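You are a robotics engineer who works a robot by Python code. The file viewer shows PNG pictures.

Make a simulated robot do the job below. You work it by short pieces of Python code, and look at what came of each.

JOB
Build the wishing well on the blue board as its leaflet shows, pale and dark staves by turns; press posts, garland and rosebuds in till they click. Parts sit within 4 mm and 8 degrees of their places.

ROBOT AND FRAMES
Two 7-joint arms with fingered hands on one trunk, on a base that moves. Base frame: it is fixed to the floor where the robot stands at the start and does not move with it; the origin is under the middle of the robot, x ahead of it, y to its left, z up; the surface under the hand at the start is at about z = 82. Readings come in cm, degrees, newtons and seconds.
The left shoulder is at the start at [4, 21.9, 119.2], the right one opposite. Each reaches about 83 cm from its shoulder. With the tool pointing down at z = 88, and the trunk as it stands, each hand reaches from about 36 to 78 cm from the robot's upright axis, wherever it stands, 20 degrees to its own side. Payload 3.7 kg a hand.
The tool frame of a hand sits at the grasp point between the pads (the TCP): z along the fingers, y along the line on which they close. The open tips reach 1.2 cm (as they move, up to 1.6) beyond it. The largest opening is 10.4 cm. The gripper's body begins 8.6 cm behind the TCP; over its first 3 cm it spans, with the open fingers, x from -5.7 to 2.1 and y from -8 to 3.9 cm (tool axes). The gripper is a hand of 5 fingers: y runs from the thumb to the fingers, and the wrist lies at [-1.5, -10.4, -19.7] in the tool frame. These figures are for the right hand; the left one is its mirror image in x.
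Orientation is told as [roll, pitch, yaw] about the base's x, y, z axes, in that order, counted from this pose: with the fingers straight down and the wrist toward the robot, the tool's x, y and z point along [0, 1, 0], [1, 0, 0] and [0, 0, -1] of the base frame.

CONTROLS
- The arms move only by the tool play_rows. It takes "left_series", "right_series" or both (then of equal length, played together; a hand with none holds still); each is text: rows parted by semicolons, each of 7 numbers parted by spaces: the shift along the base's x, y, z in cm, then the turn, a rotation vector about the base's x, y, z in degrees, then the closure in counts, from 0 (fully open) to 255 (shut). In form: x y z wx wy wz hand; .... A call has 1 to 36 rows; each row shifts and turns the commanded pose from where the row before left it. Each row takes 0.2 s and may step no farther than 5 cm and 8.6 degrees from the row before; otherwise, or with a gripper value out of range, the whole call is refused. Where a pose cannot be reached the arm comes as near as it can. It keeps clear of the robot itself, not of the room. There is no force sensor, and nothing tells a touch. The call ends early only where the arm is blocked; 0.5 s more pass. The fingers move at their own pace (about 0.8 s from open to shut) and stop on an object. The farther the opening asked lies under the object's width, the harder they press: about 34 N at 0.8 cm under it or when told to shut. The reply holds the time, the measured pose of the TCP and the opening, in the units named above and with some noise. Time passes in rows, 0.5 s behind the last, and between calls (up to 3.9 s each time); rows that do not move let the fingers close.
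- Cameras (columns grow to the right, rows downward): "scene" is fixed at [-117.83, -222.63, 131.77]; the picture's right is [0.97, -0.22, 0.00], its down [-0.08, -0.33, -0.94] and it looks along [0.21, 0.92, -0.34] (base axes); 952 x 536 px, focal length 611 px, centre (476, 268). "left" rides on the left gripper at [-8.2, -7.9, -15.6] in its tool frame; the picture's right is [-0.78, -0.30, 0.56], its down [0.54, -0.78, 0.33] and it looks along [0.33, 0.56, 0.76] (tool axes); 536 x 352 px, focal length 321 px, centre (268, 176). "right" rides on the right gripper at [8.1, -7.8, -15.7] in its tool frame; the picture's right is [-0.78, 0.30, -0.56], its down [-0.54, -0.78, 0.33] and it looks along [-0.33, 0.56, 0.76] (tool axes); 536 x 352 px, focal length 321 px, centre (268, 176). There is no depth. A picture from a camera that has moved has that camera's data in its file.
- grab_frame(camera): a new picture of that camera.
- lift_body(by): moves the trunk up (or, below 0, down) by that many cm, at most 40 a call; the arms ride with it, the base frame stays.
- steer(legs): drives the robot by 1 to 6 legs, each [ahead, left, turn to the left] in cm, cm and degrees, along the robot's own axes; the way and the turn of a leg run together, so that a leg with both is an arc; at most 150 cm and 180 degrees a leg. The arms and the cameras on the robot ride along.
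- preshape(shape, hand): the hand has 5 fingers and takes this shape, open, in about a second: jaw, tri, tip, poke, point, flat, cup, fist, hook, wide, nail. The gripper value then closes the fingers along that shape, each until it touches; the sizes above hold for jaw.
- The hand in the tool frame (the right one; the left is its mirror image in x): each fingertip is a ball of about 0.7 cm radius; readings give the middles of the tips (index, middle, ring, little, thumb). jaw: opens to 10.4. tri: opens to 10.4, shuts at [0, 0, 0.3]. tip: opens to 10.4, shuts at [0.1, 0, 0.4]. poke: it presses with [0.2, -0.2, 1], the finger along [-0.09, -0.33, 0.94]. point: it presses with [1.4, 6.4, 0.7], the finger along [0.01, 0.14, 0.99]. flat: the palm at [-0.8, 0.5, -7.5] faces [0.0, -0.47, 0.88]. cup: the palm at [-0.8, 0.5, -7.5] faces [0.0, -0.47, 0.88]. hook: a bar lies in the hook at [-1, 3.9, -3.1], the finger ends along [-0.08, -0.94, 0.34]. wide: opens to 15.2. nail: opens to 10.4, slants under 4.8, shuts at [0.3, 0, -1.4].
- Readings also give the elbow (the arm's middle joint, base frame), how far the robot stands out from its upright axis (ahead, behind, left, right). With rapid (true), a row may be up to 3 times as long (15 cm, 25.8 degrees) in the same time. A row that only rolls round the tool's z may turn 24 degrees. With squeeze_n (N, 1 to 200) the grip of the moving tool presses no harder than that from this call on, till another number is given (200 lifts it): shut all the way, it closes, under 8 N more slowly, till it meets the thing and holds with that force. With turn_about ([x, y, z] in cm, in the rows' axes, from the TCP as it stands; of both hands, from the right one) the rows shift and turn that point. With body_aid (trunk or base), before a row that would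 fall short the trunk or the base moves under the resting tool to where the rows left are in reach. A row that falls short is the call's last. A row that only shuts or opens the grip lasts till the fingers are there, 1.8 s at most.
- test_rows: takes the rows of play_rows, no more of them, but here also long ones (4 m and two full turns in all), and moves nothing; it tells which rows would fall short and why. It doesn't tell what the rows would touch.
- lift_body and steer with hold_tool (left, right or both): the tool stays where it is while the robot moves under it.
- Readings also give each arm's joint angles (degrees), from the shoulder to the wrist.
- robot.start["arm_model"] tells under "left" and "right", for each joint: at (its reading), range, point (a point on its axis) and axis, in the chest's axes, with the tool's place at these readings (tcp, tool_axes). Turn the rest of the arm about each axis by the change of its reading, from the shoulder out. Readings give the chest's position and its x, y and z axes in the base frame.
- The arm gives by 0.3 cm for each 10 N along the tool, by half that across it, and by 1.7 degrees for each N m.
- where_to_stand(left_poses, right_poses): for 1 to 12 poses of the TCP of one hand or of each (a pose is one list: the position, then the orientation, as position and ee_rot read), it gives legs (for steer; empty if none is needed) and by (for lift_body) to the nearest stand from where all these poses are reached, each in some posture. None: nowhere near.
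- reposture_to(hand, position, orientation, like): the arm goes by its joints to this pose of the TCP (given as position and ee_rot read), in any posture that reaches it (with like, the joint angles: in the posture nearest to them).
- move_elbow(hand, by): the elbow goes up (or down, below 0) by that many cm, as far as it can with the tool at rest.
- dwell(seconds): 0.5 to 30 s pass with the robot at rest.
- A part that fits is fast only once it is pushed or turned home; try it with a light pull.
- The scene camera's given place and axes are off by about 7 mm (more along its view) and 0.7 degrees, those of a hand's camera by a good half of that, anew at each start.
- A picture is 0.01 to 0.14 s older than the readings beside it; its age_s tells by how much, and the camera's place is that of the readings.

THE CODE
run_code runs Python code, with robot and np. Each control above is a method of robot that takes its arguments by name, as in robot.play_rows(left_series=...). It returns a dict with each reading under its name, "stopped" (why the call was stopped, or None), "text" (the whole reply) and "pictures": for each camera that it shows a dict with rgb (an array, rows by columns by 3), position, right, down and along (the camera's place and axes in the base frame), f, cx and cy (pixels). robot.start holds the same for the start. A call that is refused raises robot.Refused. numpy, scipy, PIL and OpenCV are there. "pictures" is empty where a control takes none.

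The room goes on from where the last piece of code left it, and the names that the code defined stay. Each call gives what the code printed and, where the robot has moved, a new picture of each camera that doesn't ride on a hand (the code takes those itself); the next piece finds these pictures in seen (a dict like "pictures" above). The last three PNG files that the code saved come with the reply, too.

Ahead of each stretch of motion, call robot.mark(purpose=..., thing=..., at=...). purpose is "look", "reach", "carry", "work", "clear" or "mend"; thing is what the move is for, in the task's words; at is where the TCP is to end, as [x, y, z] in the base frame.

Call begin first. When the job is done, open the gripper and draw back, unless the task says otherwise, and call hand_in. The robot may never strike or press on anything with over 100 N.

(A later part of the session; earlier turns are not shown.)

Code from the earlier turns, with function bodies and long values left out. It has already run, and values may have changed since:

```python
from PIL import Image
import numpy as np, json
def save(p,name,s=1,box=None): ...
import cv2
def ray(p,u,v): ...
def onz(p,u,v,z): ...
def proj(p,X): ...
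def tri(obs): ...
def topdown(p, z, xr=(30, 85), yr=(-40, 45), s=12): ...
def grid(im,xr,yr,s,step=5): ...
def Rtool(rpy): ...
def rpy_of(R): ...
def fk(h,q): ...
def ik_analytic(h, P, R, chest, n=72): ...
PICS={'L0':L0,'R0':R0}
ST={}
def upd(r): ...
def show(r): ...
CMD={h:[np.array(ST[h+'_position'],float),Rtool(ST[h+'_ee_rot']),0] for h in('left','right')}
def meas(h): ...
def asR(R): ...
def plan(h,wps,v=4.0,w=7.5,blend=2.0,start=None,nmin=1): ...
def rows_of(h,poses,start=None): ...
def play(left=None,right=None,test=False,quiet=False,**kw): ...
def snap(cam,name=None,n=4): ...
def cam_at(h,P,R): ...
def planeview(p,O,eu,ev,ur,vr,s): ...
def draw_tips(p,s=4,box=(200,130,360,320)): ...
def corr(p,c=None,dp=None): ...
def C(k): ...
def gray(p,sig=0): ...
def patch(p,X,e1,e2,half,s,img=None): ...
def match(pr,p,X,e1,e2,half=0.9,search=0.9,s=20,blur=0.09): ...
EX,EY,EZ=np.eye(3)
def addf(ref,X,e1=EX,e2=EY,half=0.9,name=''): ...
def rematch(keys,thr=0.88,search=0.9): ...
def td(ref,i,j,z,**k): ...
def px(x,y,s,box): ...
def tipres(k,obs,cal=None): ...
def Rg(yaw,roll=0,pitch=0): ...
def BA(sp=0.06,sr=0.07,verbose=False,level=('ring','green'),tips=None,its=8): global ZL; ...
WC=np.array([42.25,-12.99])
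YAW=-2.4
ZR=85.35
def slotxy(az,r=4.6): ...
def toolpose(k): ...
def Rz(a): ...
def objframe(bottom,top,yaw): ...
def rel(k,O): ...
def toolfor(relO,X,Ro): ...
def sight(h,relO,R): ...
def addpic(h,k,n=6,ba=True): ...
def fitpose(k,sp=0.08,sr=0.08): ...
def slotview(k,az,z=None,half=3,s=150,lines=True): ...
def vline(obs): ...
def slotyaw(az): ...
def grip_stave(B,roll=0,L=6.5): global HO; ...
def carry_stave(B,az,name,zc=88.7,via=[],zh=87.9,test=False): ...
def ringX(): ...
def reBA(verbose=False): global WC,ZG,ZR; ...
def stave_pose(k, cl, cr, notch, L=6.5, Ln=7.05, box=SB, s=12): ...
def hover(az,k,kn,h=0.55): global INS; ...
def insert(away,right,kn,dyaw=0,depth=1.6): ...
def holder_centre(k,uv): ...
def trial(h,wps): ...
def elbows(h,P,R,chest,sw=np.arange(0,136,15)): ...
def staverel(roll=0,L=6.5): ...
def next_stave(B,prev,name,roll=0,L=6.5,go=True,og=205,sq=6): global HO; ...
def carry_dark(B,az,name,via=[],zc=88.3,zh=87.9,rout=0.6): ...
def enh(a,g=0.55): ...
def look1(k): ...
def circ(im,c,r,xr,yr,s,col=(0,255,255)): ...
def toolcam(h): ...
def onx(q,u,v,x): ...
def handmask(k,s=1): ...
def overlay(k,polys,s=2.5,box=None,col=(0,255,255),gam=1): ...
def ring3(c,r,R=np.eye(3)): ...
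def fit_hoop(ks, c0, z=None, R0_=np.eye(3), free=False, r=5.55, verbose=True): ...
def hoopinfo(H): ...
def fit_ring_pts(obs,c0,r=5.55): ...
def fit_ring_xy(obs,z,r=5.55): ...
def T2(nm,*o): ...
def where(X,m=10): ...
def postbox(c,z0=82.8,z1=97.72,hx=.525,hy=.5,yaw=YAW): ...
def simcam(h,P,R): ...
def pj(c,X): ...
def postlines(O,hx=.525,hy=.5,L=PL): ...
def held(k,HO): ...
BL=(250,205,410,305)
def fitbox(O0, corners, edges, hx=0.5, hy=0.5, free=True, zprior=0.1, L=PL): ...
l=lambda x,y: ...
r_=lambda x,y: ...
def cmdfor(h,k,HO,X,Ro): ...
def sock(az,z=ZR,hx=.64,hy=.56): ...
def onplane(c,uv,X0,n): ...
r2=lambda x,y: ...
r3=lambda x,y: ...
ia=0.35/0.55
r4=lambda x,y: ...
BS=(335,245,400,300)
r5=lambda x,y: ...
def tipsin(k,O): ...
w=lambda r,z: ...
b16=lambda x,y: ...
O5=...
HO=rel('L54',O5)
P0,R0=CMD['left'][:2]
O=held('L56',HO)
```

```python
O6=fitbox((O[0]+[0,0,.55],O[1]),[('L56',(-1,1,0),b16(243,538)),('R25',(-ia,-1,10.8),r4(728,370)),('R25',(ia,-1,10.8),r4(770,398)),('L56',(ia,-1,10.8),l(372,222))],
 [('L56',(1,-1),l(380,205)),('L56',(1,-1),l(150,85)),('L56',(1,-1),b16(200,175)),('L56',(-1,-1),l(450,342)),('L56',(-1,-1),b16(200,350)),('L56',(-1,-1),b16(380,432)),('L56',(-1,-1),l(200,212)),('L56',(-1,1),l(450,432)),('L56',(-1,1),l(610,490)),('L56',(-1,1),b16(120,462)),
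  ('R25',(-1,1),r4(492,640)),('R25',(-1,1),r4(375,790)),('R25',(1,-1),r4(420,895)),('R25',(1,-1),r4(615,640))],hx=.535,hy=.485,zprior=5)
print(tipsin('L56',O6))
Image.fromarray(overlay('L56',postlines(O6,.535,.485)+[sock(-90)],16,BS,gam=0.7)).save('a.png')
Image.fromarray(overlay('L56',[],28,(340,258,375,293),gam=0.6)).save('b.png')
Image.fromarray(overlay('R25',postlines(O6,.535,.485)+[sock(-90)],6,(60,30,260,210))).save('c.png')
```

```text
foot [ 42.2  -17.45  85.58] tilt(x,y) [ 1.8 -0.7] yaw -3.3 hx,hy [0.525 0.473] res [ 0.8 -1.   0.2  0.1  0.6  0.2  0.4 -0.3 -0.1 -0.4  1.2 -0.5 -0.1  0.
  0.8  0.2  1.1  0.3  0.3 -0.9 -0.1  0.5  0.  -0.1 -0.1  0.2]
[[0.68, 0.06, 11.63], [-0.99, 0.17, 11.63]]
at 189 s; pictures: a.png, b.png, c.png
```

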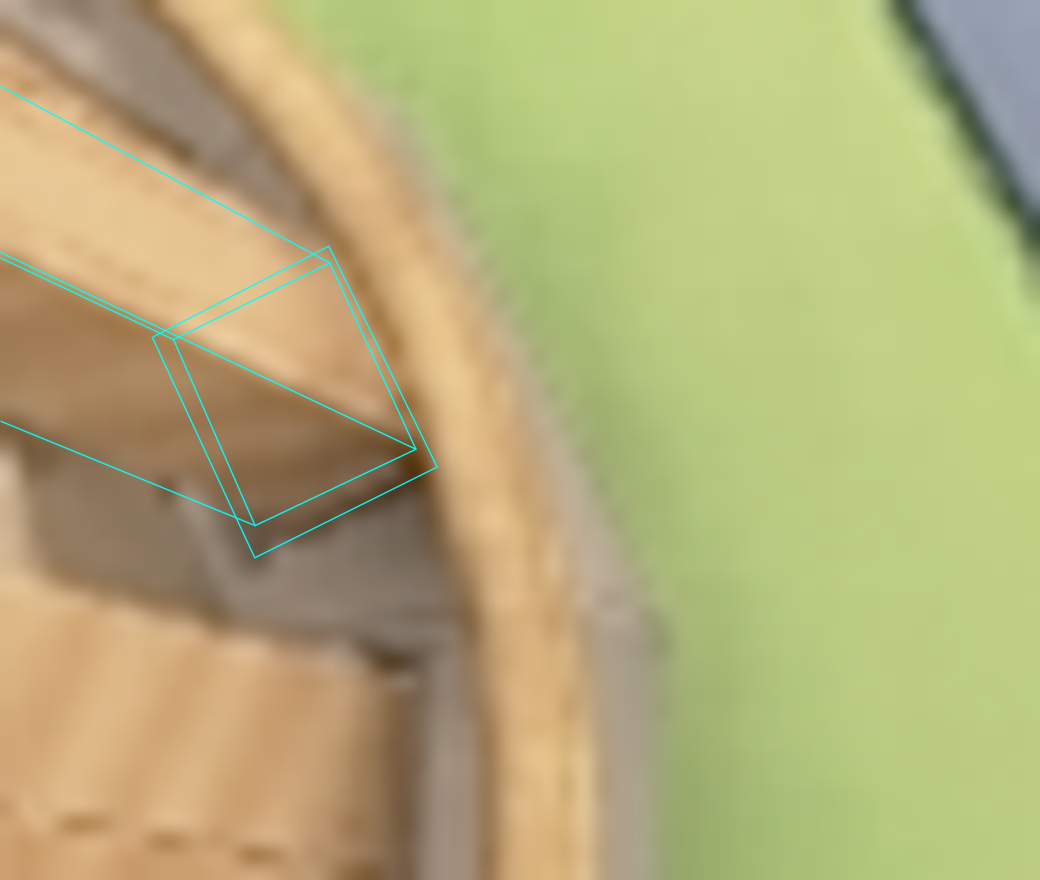

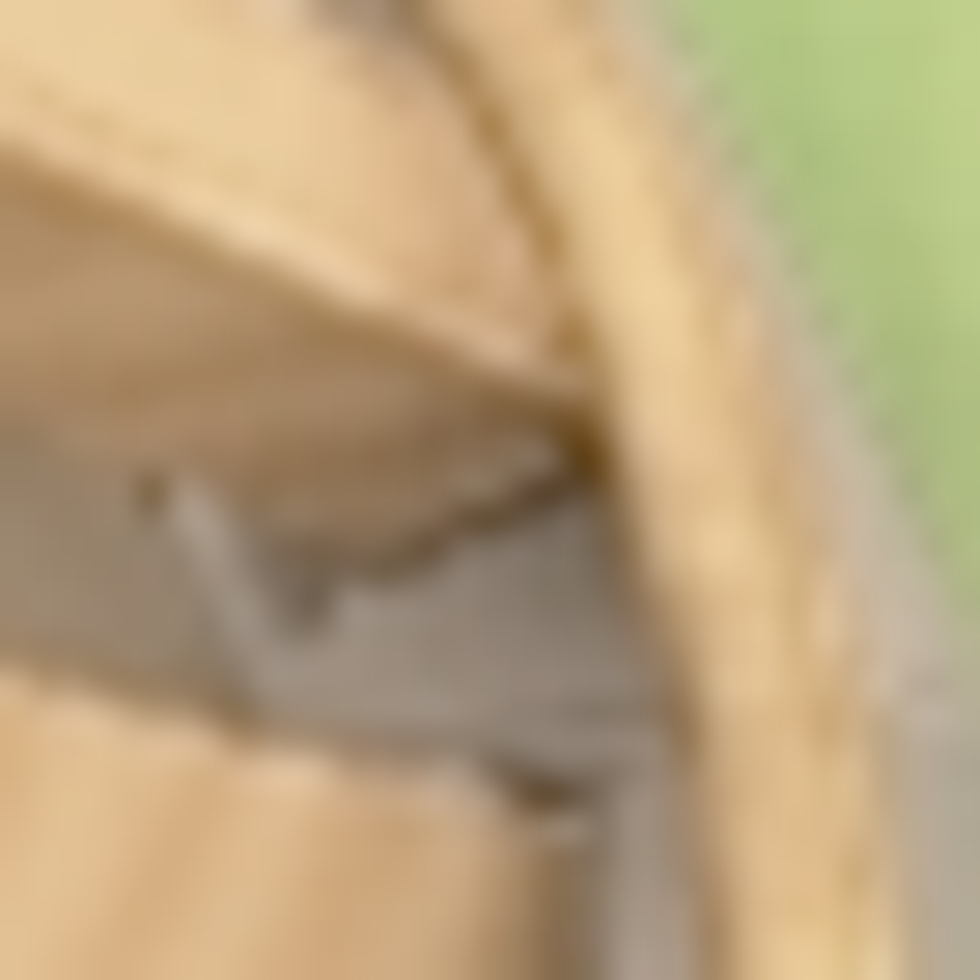

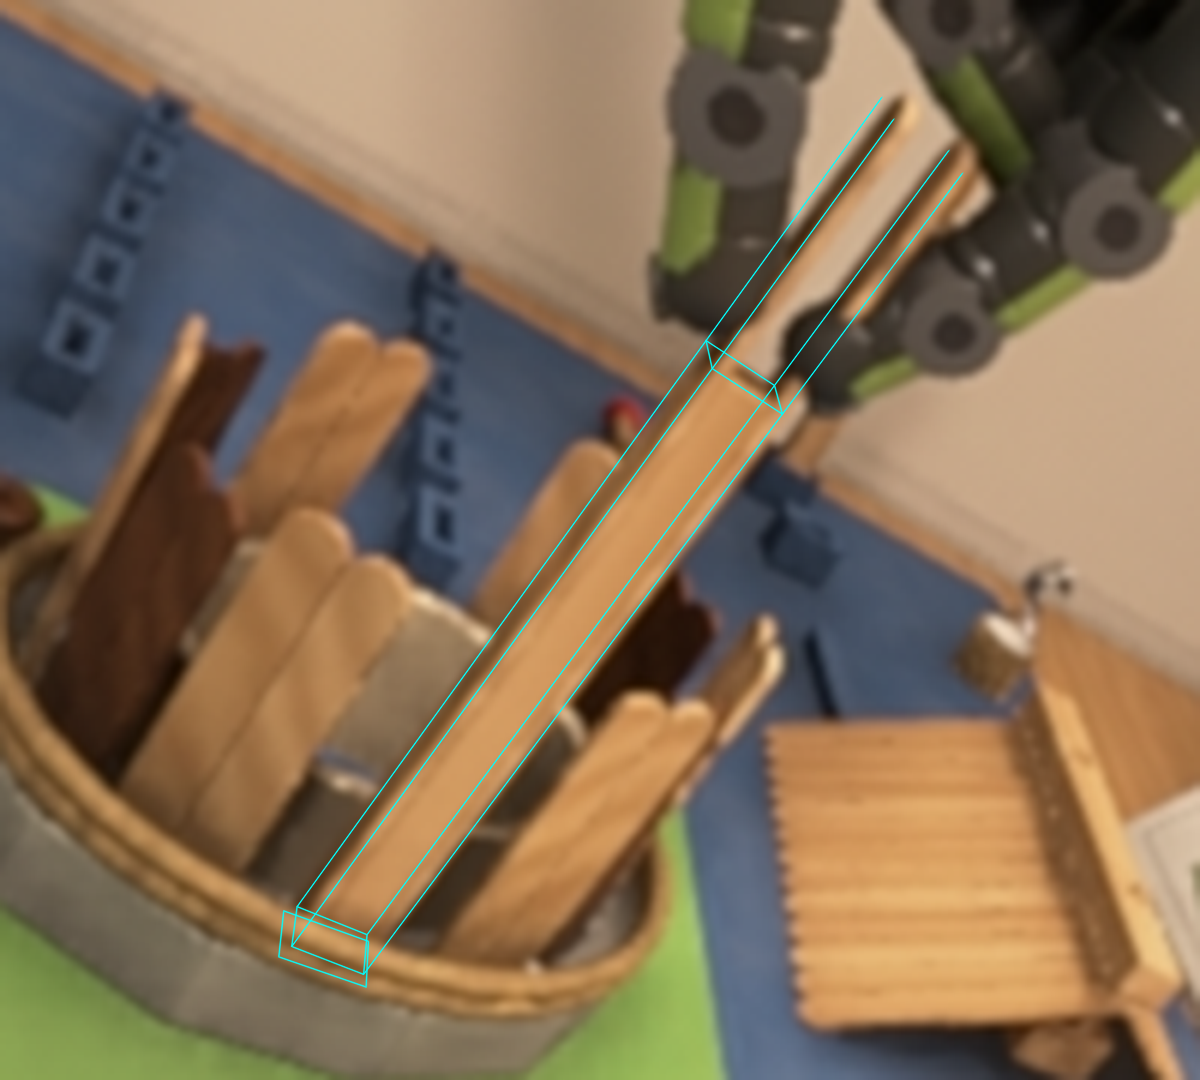

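```python
def sockview(k,az,z=ZR,half=1.4,s=160,g=0.7,lines=True):
    c=np.array([*slotxy(az),z]);n=Rz(YAW)@EX;t=-Rz(YAW)@EY
    im=enh(planeview(C(k),c,t,n,(-half,half),(-half,half),s),g).copy()
    if lines:
        for a in(-.56,.56):
            for b in(-.64,.64): cv2.drawMarker(im,(int((half+a)*s),int((half-b)*s)),(0,255,255),cv2.MARKER_CROSS,10,1)
    cv2.putText(im,k,(5,20),0,0.7,(255,255,0),2)
    return im
ims=[sockview(k,-90) for k in ('L49','L51','L52','L54','L55','L56')]
Image.fromarray(np.vstack([np.hstack(ims[:3]),np.hstack(ims[3:])])).save('a.png')
# right camera check against known heights
Image.fromarray(overlay('R25',[ring3((*WC,87.5),3.6) if False else np.array([[WC[0]+3.6*np.cos(a),WC[1]+3.6*np.sin(a),87.5] for a in np.linspace(0,6.283,60)])],9,(50,90,190,215))).save('b.png')
print([k for k in PICS if k[0]=='L' and 'cam' in PICS[k]][-30:]);print(where([*slotxy(-90),ZR]))
```

```text
['L29', 'L30', 'L31', 'L32', 'L33', 'L34', 'L35', 'L36', 'L37', 'L38', 'L39', 'L39b', 'L39c', 'L40', 'L41', 'L42', 'L43', 'L44', 'L45', 'L46', 'L47', 'L48', 'L49', 'L50', 'L51', 'L52', 'L53', 'L54', 'L55', 'L56']
R0(97,257 d34) L3(461,156 d25) L3b(460,156 d25) L6(429,293 d21) L7(412,310 d19) L8(406,310 d18) L11(373,271 d23) L12(357,261 d22) L13(348,260 d21) L19(371,256 d24) L20(353,244 d23) L21(344,241 d21) L22(379,195 d26) L23(394,202 d23) L24(393,188 d21) L25(338,168 d29) L26(331,169 d28) L27(324,157 d26) L29(404,289 d21) L30(390,267 d20) L31(383,263 d18) L35(371,212 d24) L36(367,209 d23) L37(363,202 d21) L38(352,167 d27) L39(344,160 d26) L39b(344,160 d26) L39c(345,162 d26) L40(337,150 d24) L41(422,65 d31) L42(422,66 d31) R12(185,320 d22) L43(422,66 d31) R13(210,322 d20) L44(422,66 d31) R14(211,198 d32) L45(423,66 d31) R15(211,198 d32) L46(423,66 d31) R16(114,187 d28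) R17(114,187 d28) L49(384,274 d34) R18(113,187 d28) L50(360,272 d28) R19(114,188 d28) L51(368,271 d29) R20(113,187 d28) L52(359,275 d28) R21(113,187 d28) L53(359,275 d28) R22(113,187 d28) L54(356,265 d28) R23(113,188 d28) L55(357,270 d28) R24(114,188 d28) L56(353,270 d27) R25(114,188 d28)
at 189 s; pictures: a.png, b.png
```

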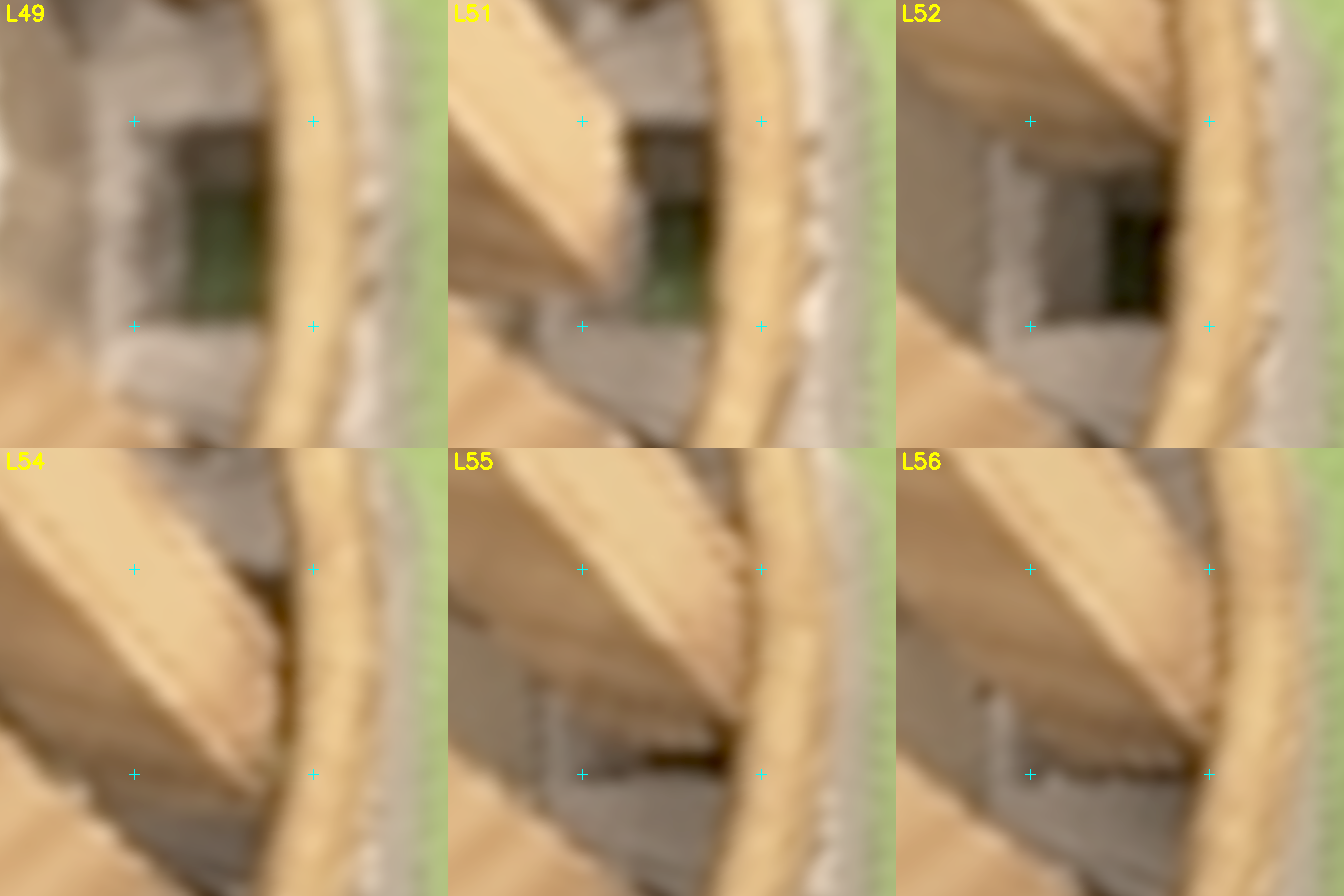

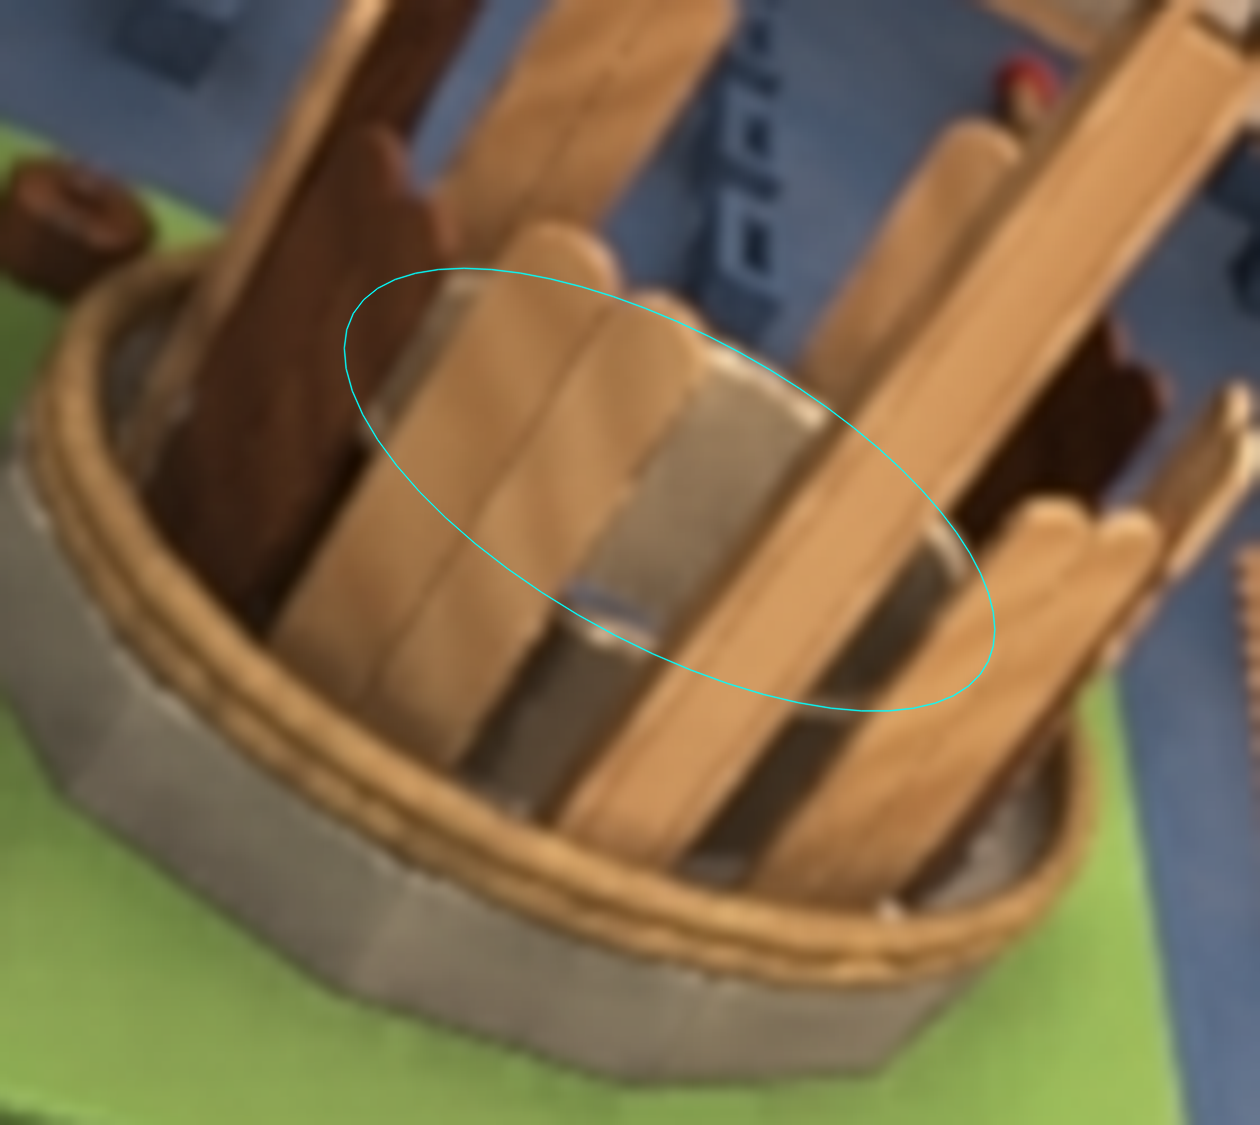

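```python
robot.mark(purpose='mend',thing='post',at=[42.6,-17.25,97.65])
P0,R0=CMD['left'][:2]
play(left=plan('left',[(P0+[0,0.04,0.45],R0,255,0.3),(P0+[0,0.08,0.12],R0,255,0.2)],blend=0.4))
upd(robot.dwell(seconds=0.5))
addpic('left','L57');addpic('right','R26');print(ST['left_fingertips'])
HO=rel('L56',O6);O=held('L57',HO);print(O[0])
Image.fromarray(np.hstack([sockview(k,-90) for k in ('L52','L56','L57')])).save('a.png')
Image.fromarray(overlay('R26',postlines(O,.52,.485)+[sock(-90)],6,(60,30,260,210))).save('c.png')
```

```text
t 190.2 rows 4
left [ 42.59 -17.31  97.52] [-1.5, -0.2, -2.4] err [ 0.42 -0.29 -0.06] [-0.2 -0.3 -0.6] open 0.52 q [115.1, 38.1, -123.7, 122.0, 56.5, -59.9, 94.5] elb [23.48, 10.43, 129.42]
L57 63 feat, med px 0.04 dp [-0.02  0.    0.03 -0.04 -0.01 -0.01] tool [ 42.51 -17.16  97.53] [-1.5 -0.3 -2.4] -cmd [ 0.34 -0.14 -0.05]
R26 9 feat, med px 0.23 dp [-0.   -0.01 -0.03 -0.05 -0.02 -0.05] tool [ 47.01 -30.46  94.98] [ -0.1 -35.1  69.8] -cmd [ 0.09 -0.14  0.37]
[[-0.2, 0.66, 0.37], [0.87, -0.29, -5.91], [2.59, -0.38, -6.49], [3.68, -0.49, -7.02], [-0.06, -1.0, 0.3]]
[ 42.10688057 -17.27730015  85.57181808]
at 191 s; pictures: scene, a.png, c.png
```

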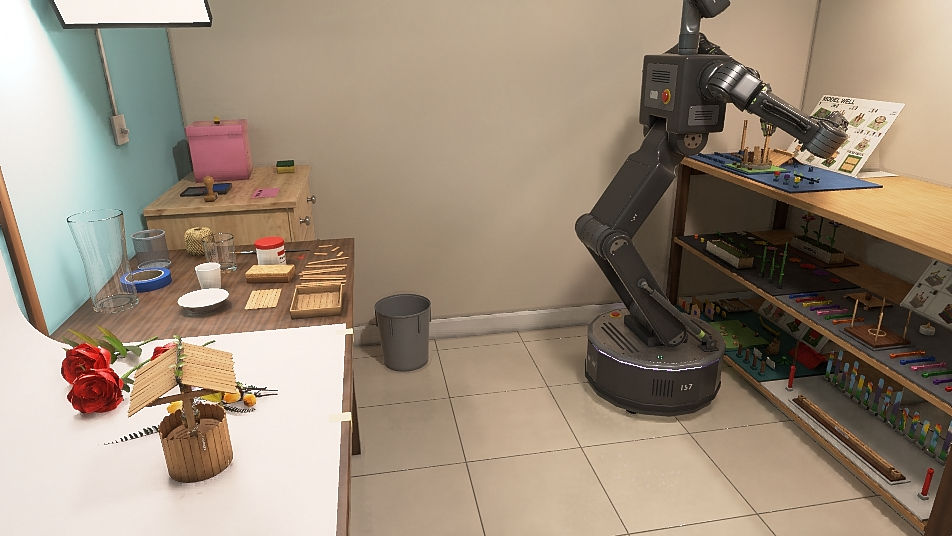

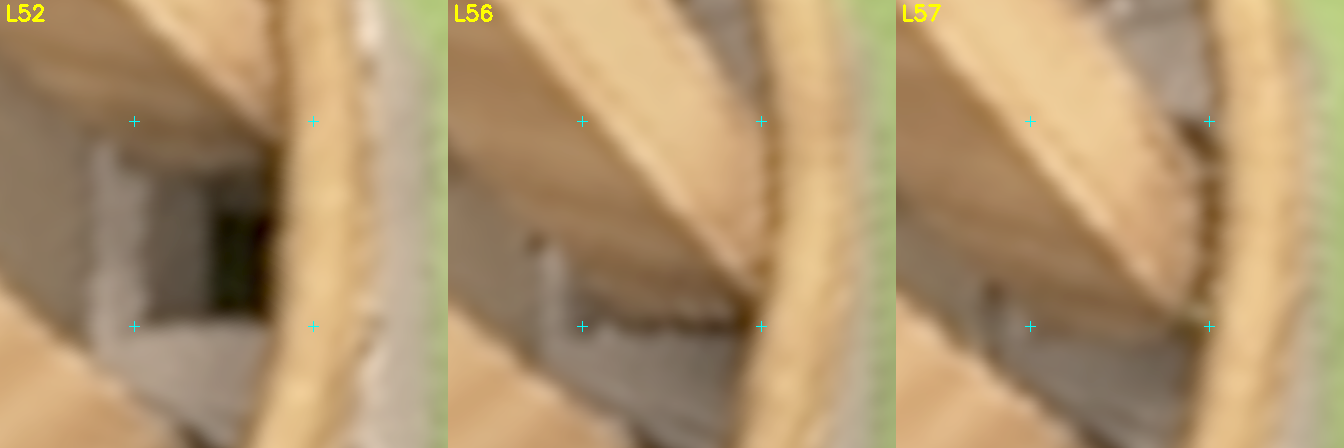

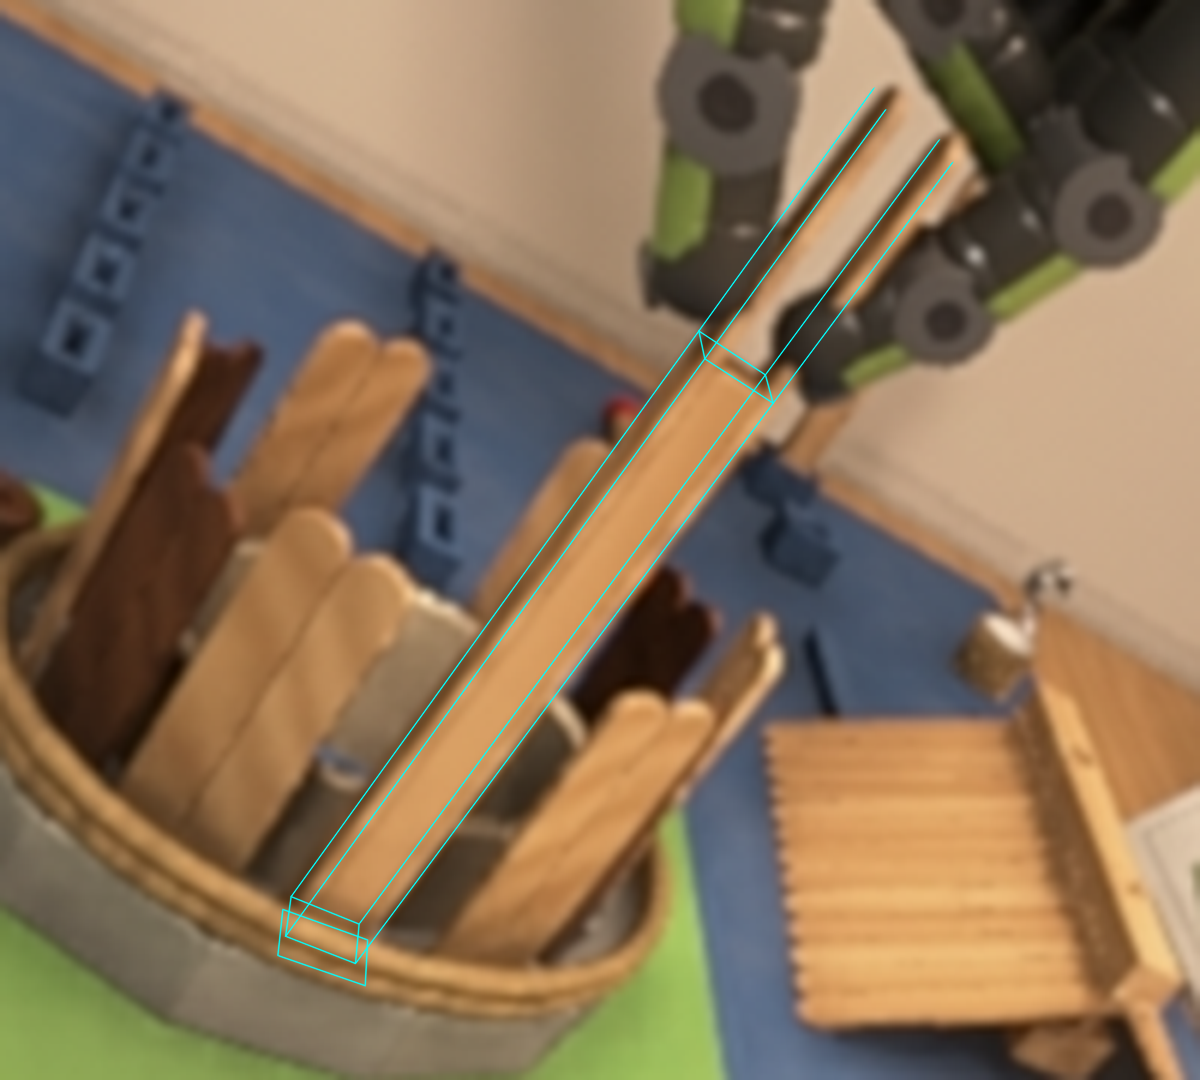

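```python
P0,R0=CMD['left'][:2]
play(left=plan('left',[(P0+[0.17,0.0,0.04],R0,255,0.2)],blend=0.2))
upd(robot.dwell(seconds=0.5))
addpic('left','L58');addpic('right','R27');print(ST['left_fingertips'])
O=held('L58',HO);print(O[0])
Image.fromarray(np.hstack([sockview(k,-90) for k in ('L56','L57','L58')])).save('a.png')
```

```text
t 191.2 rows 1
left [ 42.72 -17.21  97.62] [-1.5, -0.2, -2.4] err [ 0.38 -0.19 -0.  ] [-0.2 -0.3 -0.6] open 0.52 q [115.1, 38.0, -123.6, 121.8, 56.6, -59.8, 94.3] elb [23.48, 10.43, 129.42]
L58 63 feat, med px 0.03 dp [ 0.08  0.15 -0.06 -0.02  0.02  0.06] tool [ 42.6  -17.15  97.56] [-1.5 -0.3 -2.4] -cmd [ 0.26 -0.13 -0.06]
R27 9 feat, med px 0.17 dp [-0.01 -0.03 -0.02 -0.02 -0.   -0.04] tool [ 47.   -30.46  94.99] [ -0.1 -35.2  69.8] -cmd [ 0.07 -0.14  0.38]
[[-0.2, 0.66, 0.37], [0.87, -0.29, -5.91], [2.59, -0.38, -6.49], [3.68, -0.49, -7.02], [-0.06, -1.0, 0.3]]
[ 42.1906574  -17.26941802  85.59917117]
at 192 s; pictures: scene, a.png
```

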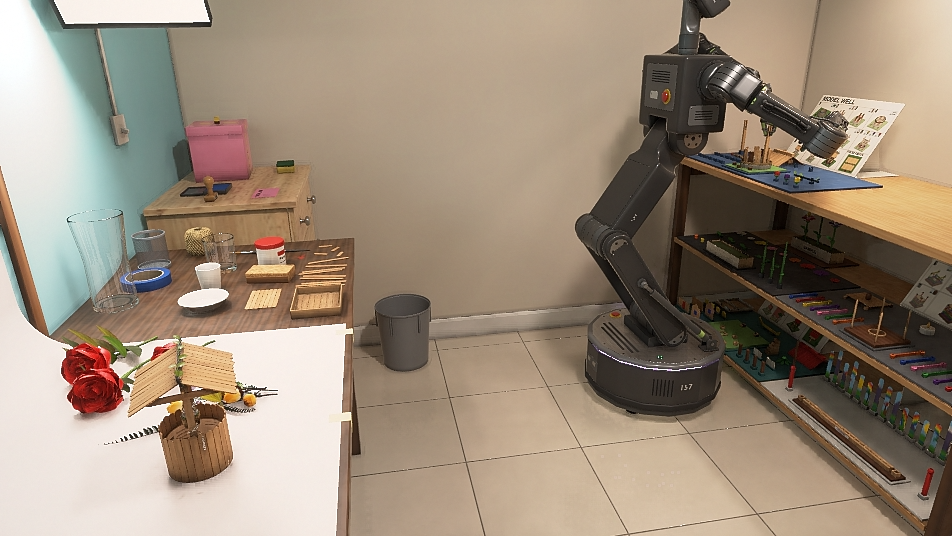

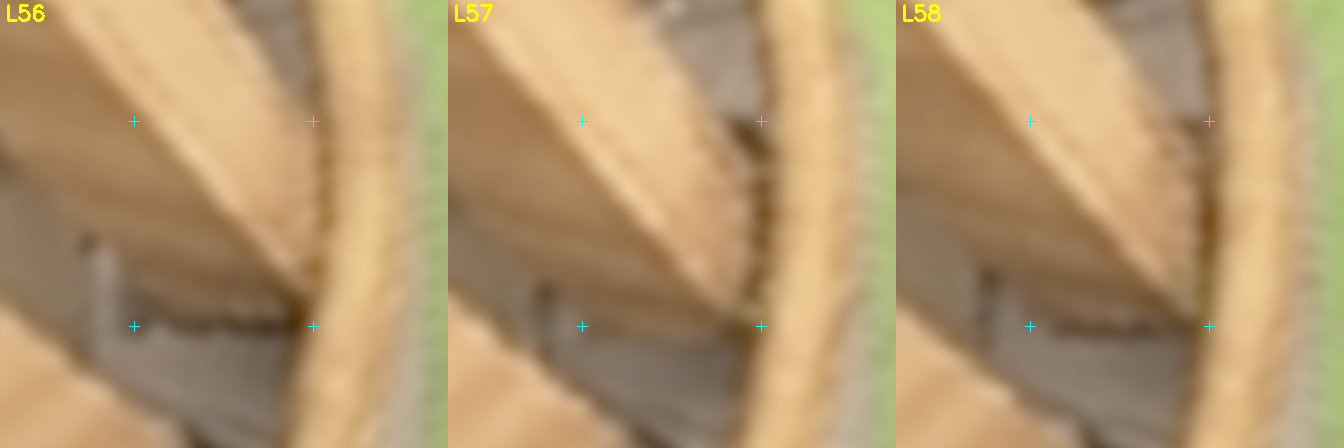

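```python
robot.mark(purpose='carry',thing='post',at=[42.5,-17.2,96.0])
P0,R0=CMD['left'][:2]
play(left=plan('left',[(P0+[0.05,0.0,-0.1],R0,255,0.12),(P0+[0.04,0.0,-0.55],R0,255,0.2)],blend=0.2))
upd(robot.dwell(seconds=0.5))
addpic('left','L59');addpic('right','R28');print(ST['left_fingertips'])
O=held('L59',HO);print(O[0])
Image.fromarray(np.hstack([sockview(k,-90) for k in ('L56','L58','L59')])).save('a.png')
Image.fromarray(overlay('R28',postlines(O,.52,.485)+[sock(-90)],6,(60,30,260,210))).save('c.png')
```

```text
t 193.0 rows 4
left [ 42.55 -17.34  96.93] [-1.5, -0.3, -2.4] err [ 0.17 -0.32 -0.14] [-0.2 -0.4 -0.6] open 0.36 q [114.1, 37.9, -123.8, 121.6, 55.4, -59.7, 95.0] elb [23.83, 10.5, 128.62]
L59 63 feat, med px 0.03 dp [-0.06 -0.01  0.07 -0.07 -0.05  0.04] tool [ 42.66 -17.16  97.  ] [-1.5 -0.2 -2.4] -cmd [ 0.28 -0.15 -0.07]
R28 9 feat, med px 0.16 dp [-0.   -0.02 -0.02 -0.03 -0.01 -0.04] tool [ 47.01 -30.46  94.98] [ -0.1 -35.2  69.8] -cmd [ 0.08 -0.14  0.37]
[[-0.09, 0.8, 0.39], [0.87, -0.29, -5.91], [2.59, -0.38, -6.49], [3.68, -0.49, -7.02], [-0.06, -1.0, 0.3]]
[ 42.2443256  -17.2828772   85.03903855]
at 193 s; pictures: scene, a.png, c.png
```

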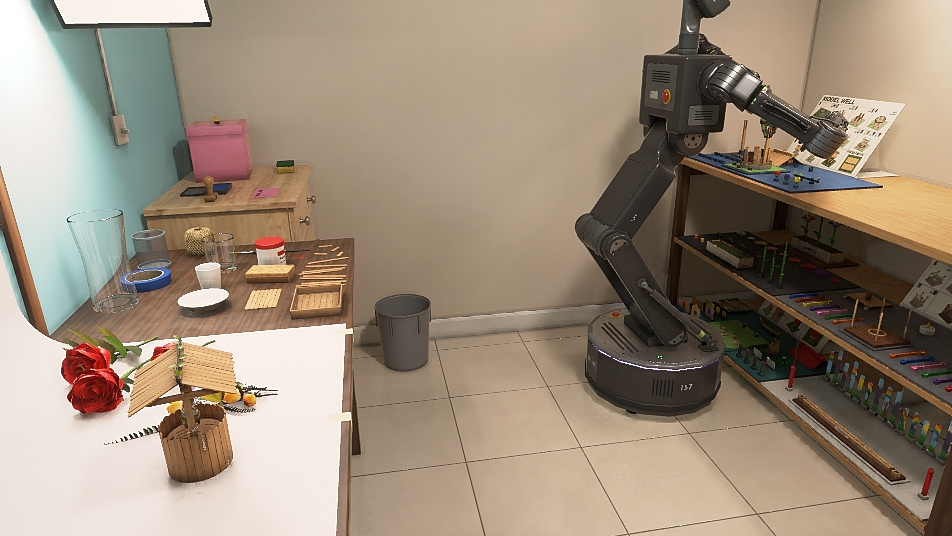

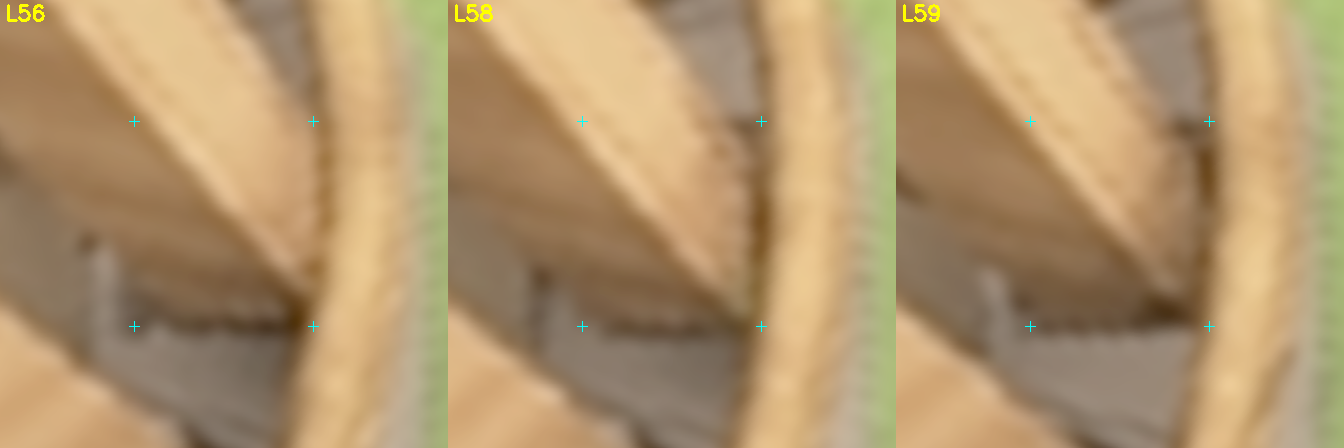

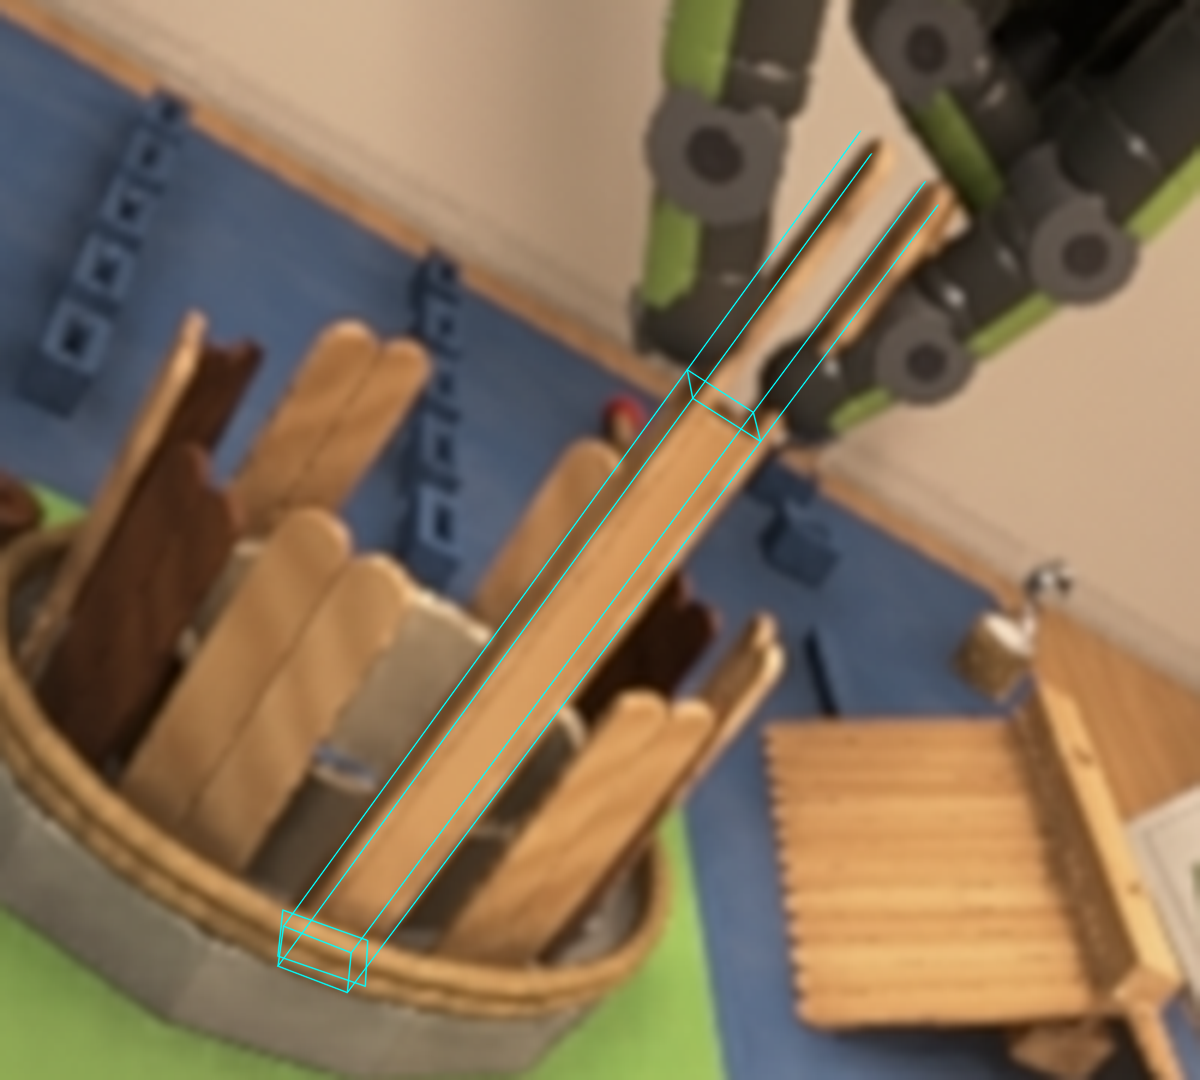

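```python
robot.mark(purpose='work',thing='post',at=[42.25,-17.25,95.6])
P0,R0=CMD['left'][:2]
play(left=plan('left',[(P0+[-0.35,-0.08,-0.45],R0,255,0.3),(P0+[-0.42,-0.1,-1.4],R0,255,0.3)],blend=0.5))
upd(robot.dwell(seconds=0.5))
addpic('left','L60');addpic('right','R29');print(ST['left_fingertips'])
O=held('L60',HO);print(O[0])
ONOM=lambda az,z=ZG+0.17:(np.array([*slotxy(az),z]),Rz(YAW))
Image.fromarray(overlay('L60',postlines(ONOM(-90),.52,.485),8,BL)).save('a.png')
Image.fromarray(overlay('R29',postlines(ONOM(-90),.52,.485),6,(60,30,260,210))).save('c.png')
```

```text
t 194.9 rows 6
left [ 42.28 -17.31  95.93] [-1.5, -0.5, -2.3] err [ 0.32 -0.19  0.26] [-0.2 -0.6 -0.5] open 0.37 q [112.4, 37.8, -124.0, 122.2, 52.8, -60.1, 96.7] elb [24.07, 10.74, 128.02]
L60 58 feat, med px 0.03 dp [-0.01  0.03  0.02 -0.04 -0.04  0.07] tool [ 42.25 -17.28  95.93] [-1.5 -0.4 -2.4] -cmd [ 0.29 -0.16  0.26]
R29 8 feat, med px 0.16 dp [-0.   -0.01 -0.03 -0.03 -0.   -0.05] tool [ 46.98 -30.46  94.99] [ -0.1 -35.2  69.8] -cmd [ 0.06 -0.13  0.38]
[[-0.09, 0.8, 0.39], [0.87, -0.29, -5.91], [2.59, -0.38, -6.49], [3.68, -0.49, -7.02], [-0.06, -1.0, 0.3]]
[ 41.87464586 -17.40961434  83.96921566]
at 195 s; pictures: scene, a.png, c.png
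```

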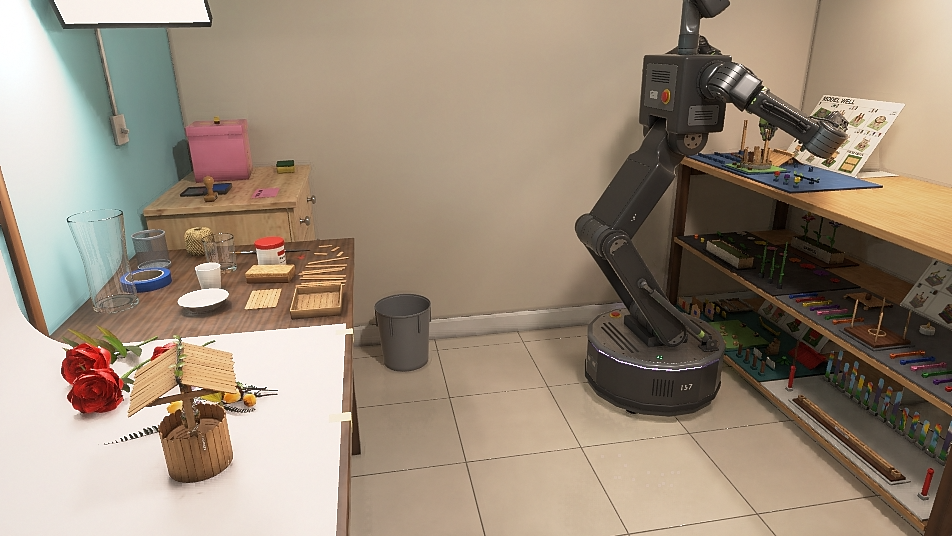

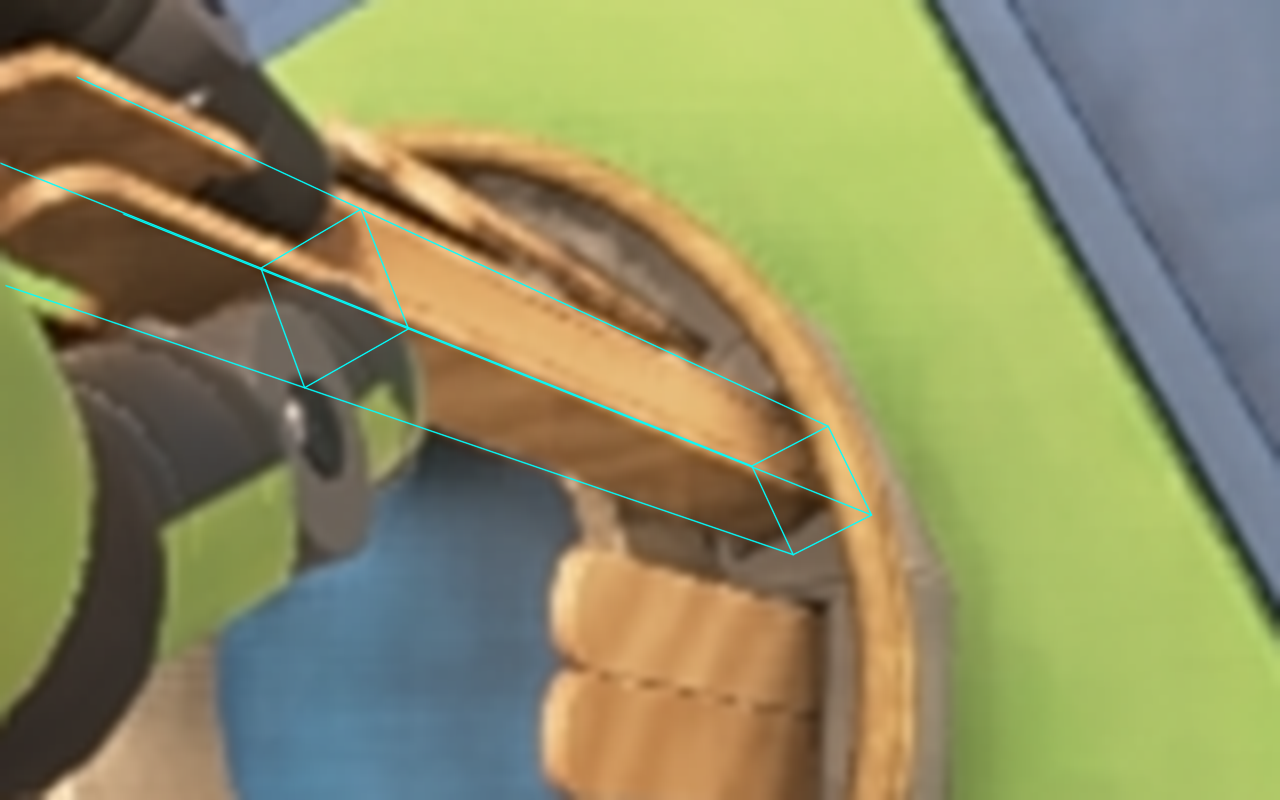

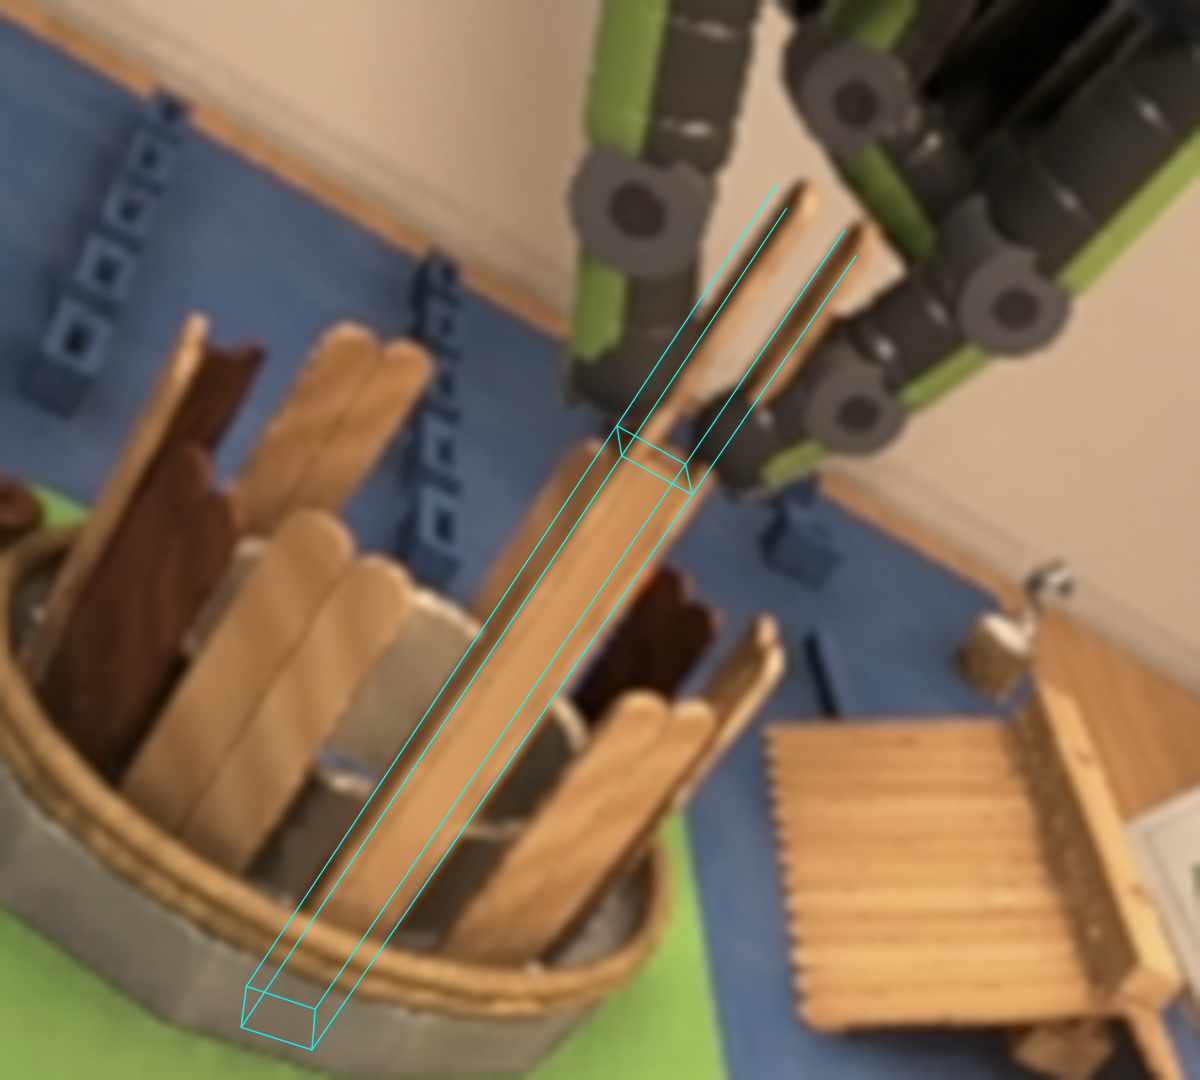

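```python
P0,R0=CMD['left'][:2]
play(left=plan('left',[(P0+[0,0,-0.3],R0,255,0.15)],blend=0.2))
addpic('left','L61');addpic('right','R30');print(ST['left_fingertips'])
play(left=plan('left',[(P0+[0,0,0.3],R0,255,0.3)],blend=0.2))
play(left=plan('left',[(P0+[0,0,0.85],R0,255,0.2)],blend=0.2),squeeze_n=3)
upd(robot.dwell(seconds=0.5))
addpic('left','L62');addpic('right','R31');print(ST['left_fingertips'])
bb=(150,45,230,125)
ims=[overlay(k,postlines(ONOM(-90),.52,.485),5.5,bb) for k in ('R29','R30','R31')]
Image.fromarray(np.hstack(ims)).save('a.png')
Image.fromarray(overlay('L62',postlines(ONOM(-90),.52,.485),8,BL)).save('b.png')
```

```text
t 196.1 rows 3
left [ 42.27 -17.5   95.73] [-1.5, -0.6, -2.3] err [ 0.31 -0.38  0.36] [-0.2 -0.7 -0.5] open 0.43 q [112.0, 37.7, -124.0, 122.0, 52.4, -60.0, 96.8] elb [24.32, 10.41, 127.98]
L61 58 feat, med px 0.03 dp [-0.08 -0.03  0.1  -0.03 -0.07  0.04] tool [ 42.28 -17.3   95.82] [-1.5 -0.5 -2.5] -cmd [ 0.32 -0.19  0.45]
R30 8 feat, med px 0.18 dp [-0.    0.04  0.02 -0.04 -0.02 -0.01] tool [ 46.94 -30.48  94.98] [ -0.2 -35.2  69.8] -cmd [ 0.02 -0.16  0.37]
[[-0.09, 0.8, 0.39], [0.87, -0.29, -5.91], [2.59, -0.38, -6.49], [3.68, -0.49, -7.02], [-0.03, -1.03, 0.22]]
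t 197.3 rows 3
left [ 42.29 -17.37  95.98] [-1.4, 0.0, -2.4] err [ 0.33 -0.25  0.01] [-0.1 -0.1 -0.6] open 0.38 q [113.3, 37.4, -124.9, 122.0, 53.6, -59.3, 96.7] elb [23.92, 10.57, 128.48]
t 198.3 rows 3
left [ 42.32 -17.35  96.48] [-1.5, -0.1, -2.4] err [ 0.36 -0.23 -0.04] [-0.2 -0.2 -0.6] open 0.32 q [114.0, 37.6, -124.5, 122.2, 54.6, -59.6, 96.1] elb [23.84, 10.56, 128.81]
L62 61 feat, med px 0.03 dp [ 0.02  0.01 -0.06 -0.08  0.02 -0.02] tool [ 42.32 -17.28  96.53] [-1.5 -0.1 -2.4] -cmd [ 0.36 -0.16  0.01]
R31 9 feat, med px 0.16 dp [-0.06  0.01 -0.07 -0.06  0.02 -0.03] tool [ 47.05 -30.45  94.93] [ -0.1 -35.2  69.8] -cmd [ 0.13 -0.13  0.32]
[[-0.07, 0.74, 0.39], [0.83, -0.35, -5.32], [2.54, -0.57, -6.03], [3.54, -0.74, -6.73], [-0.07, -1.24, 0.3]]
at 199 s; pictures: scene, a.png, b.png
```

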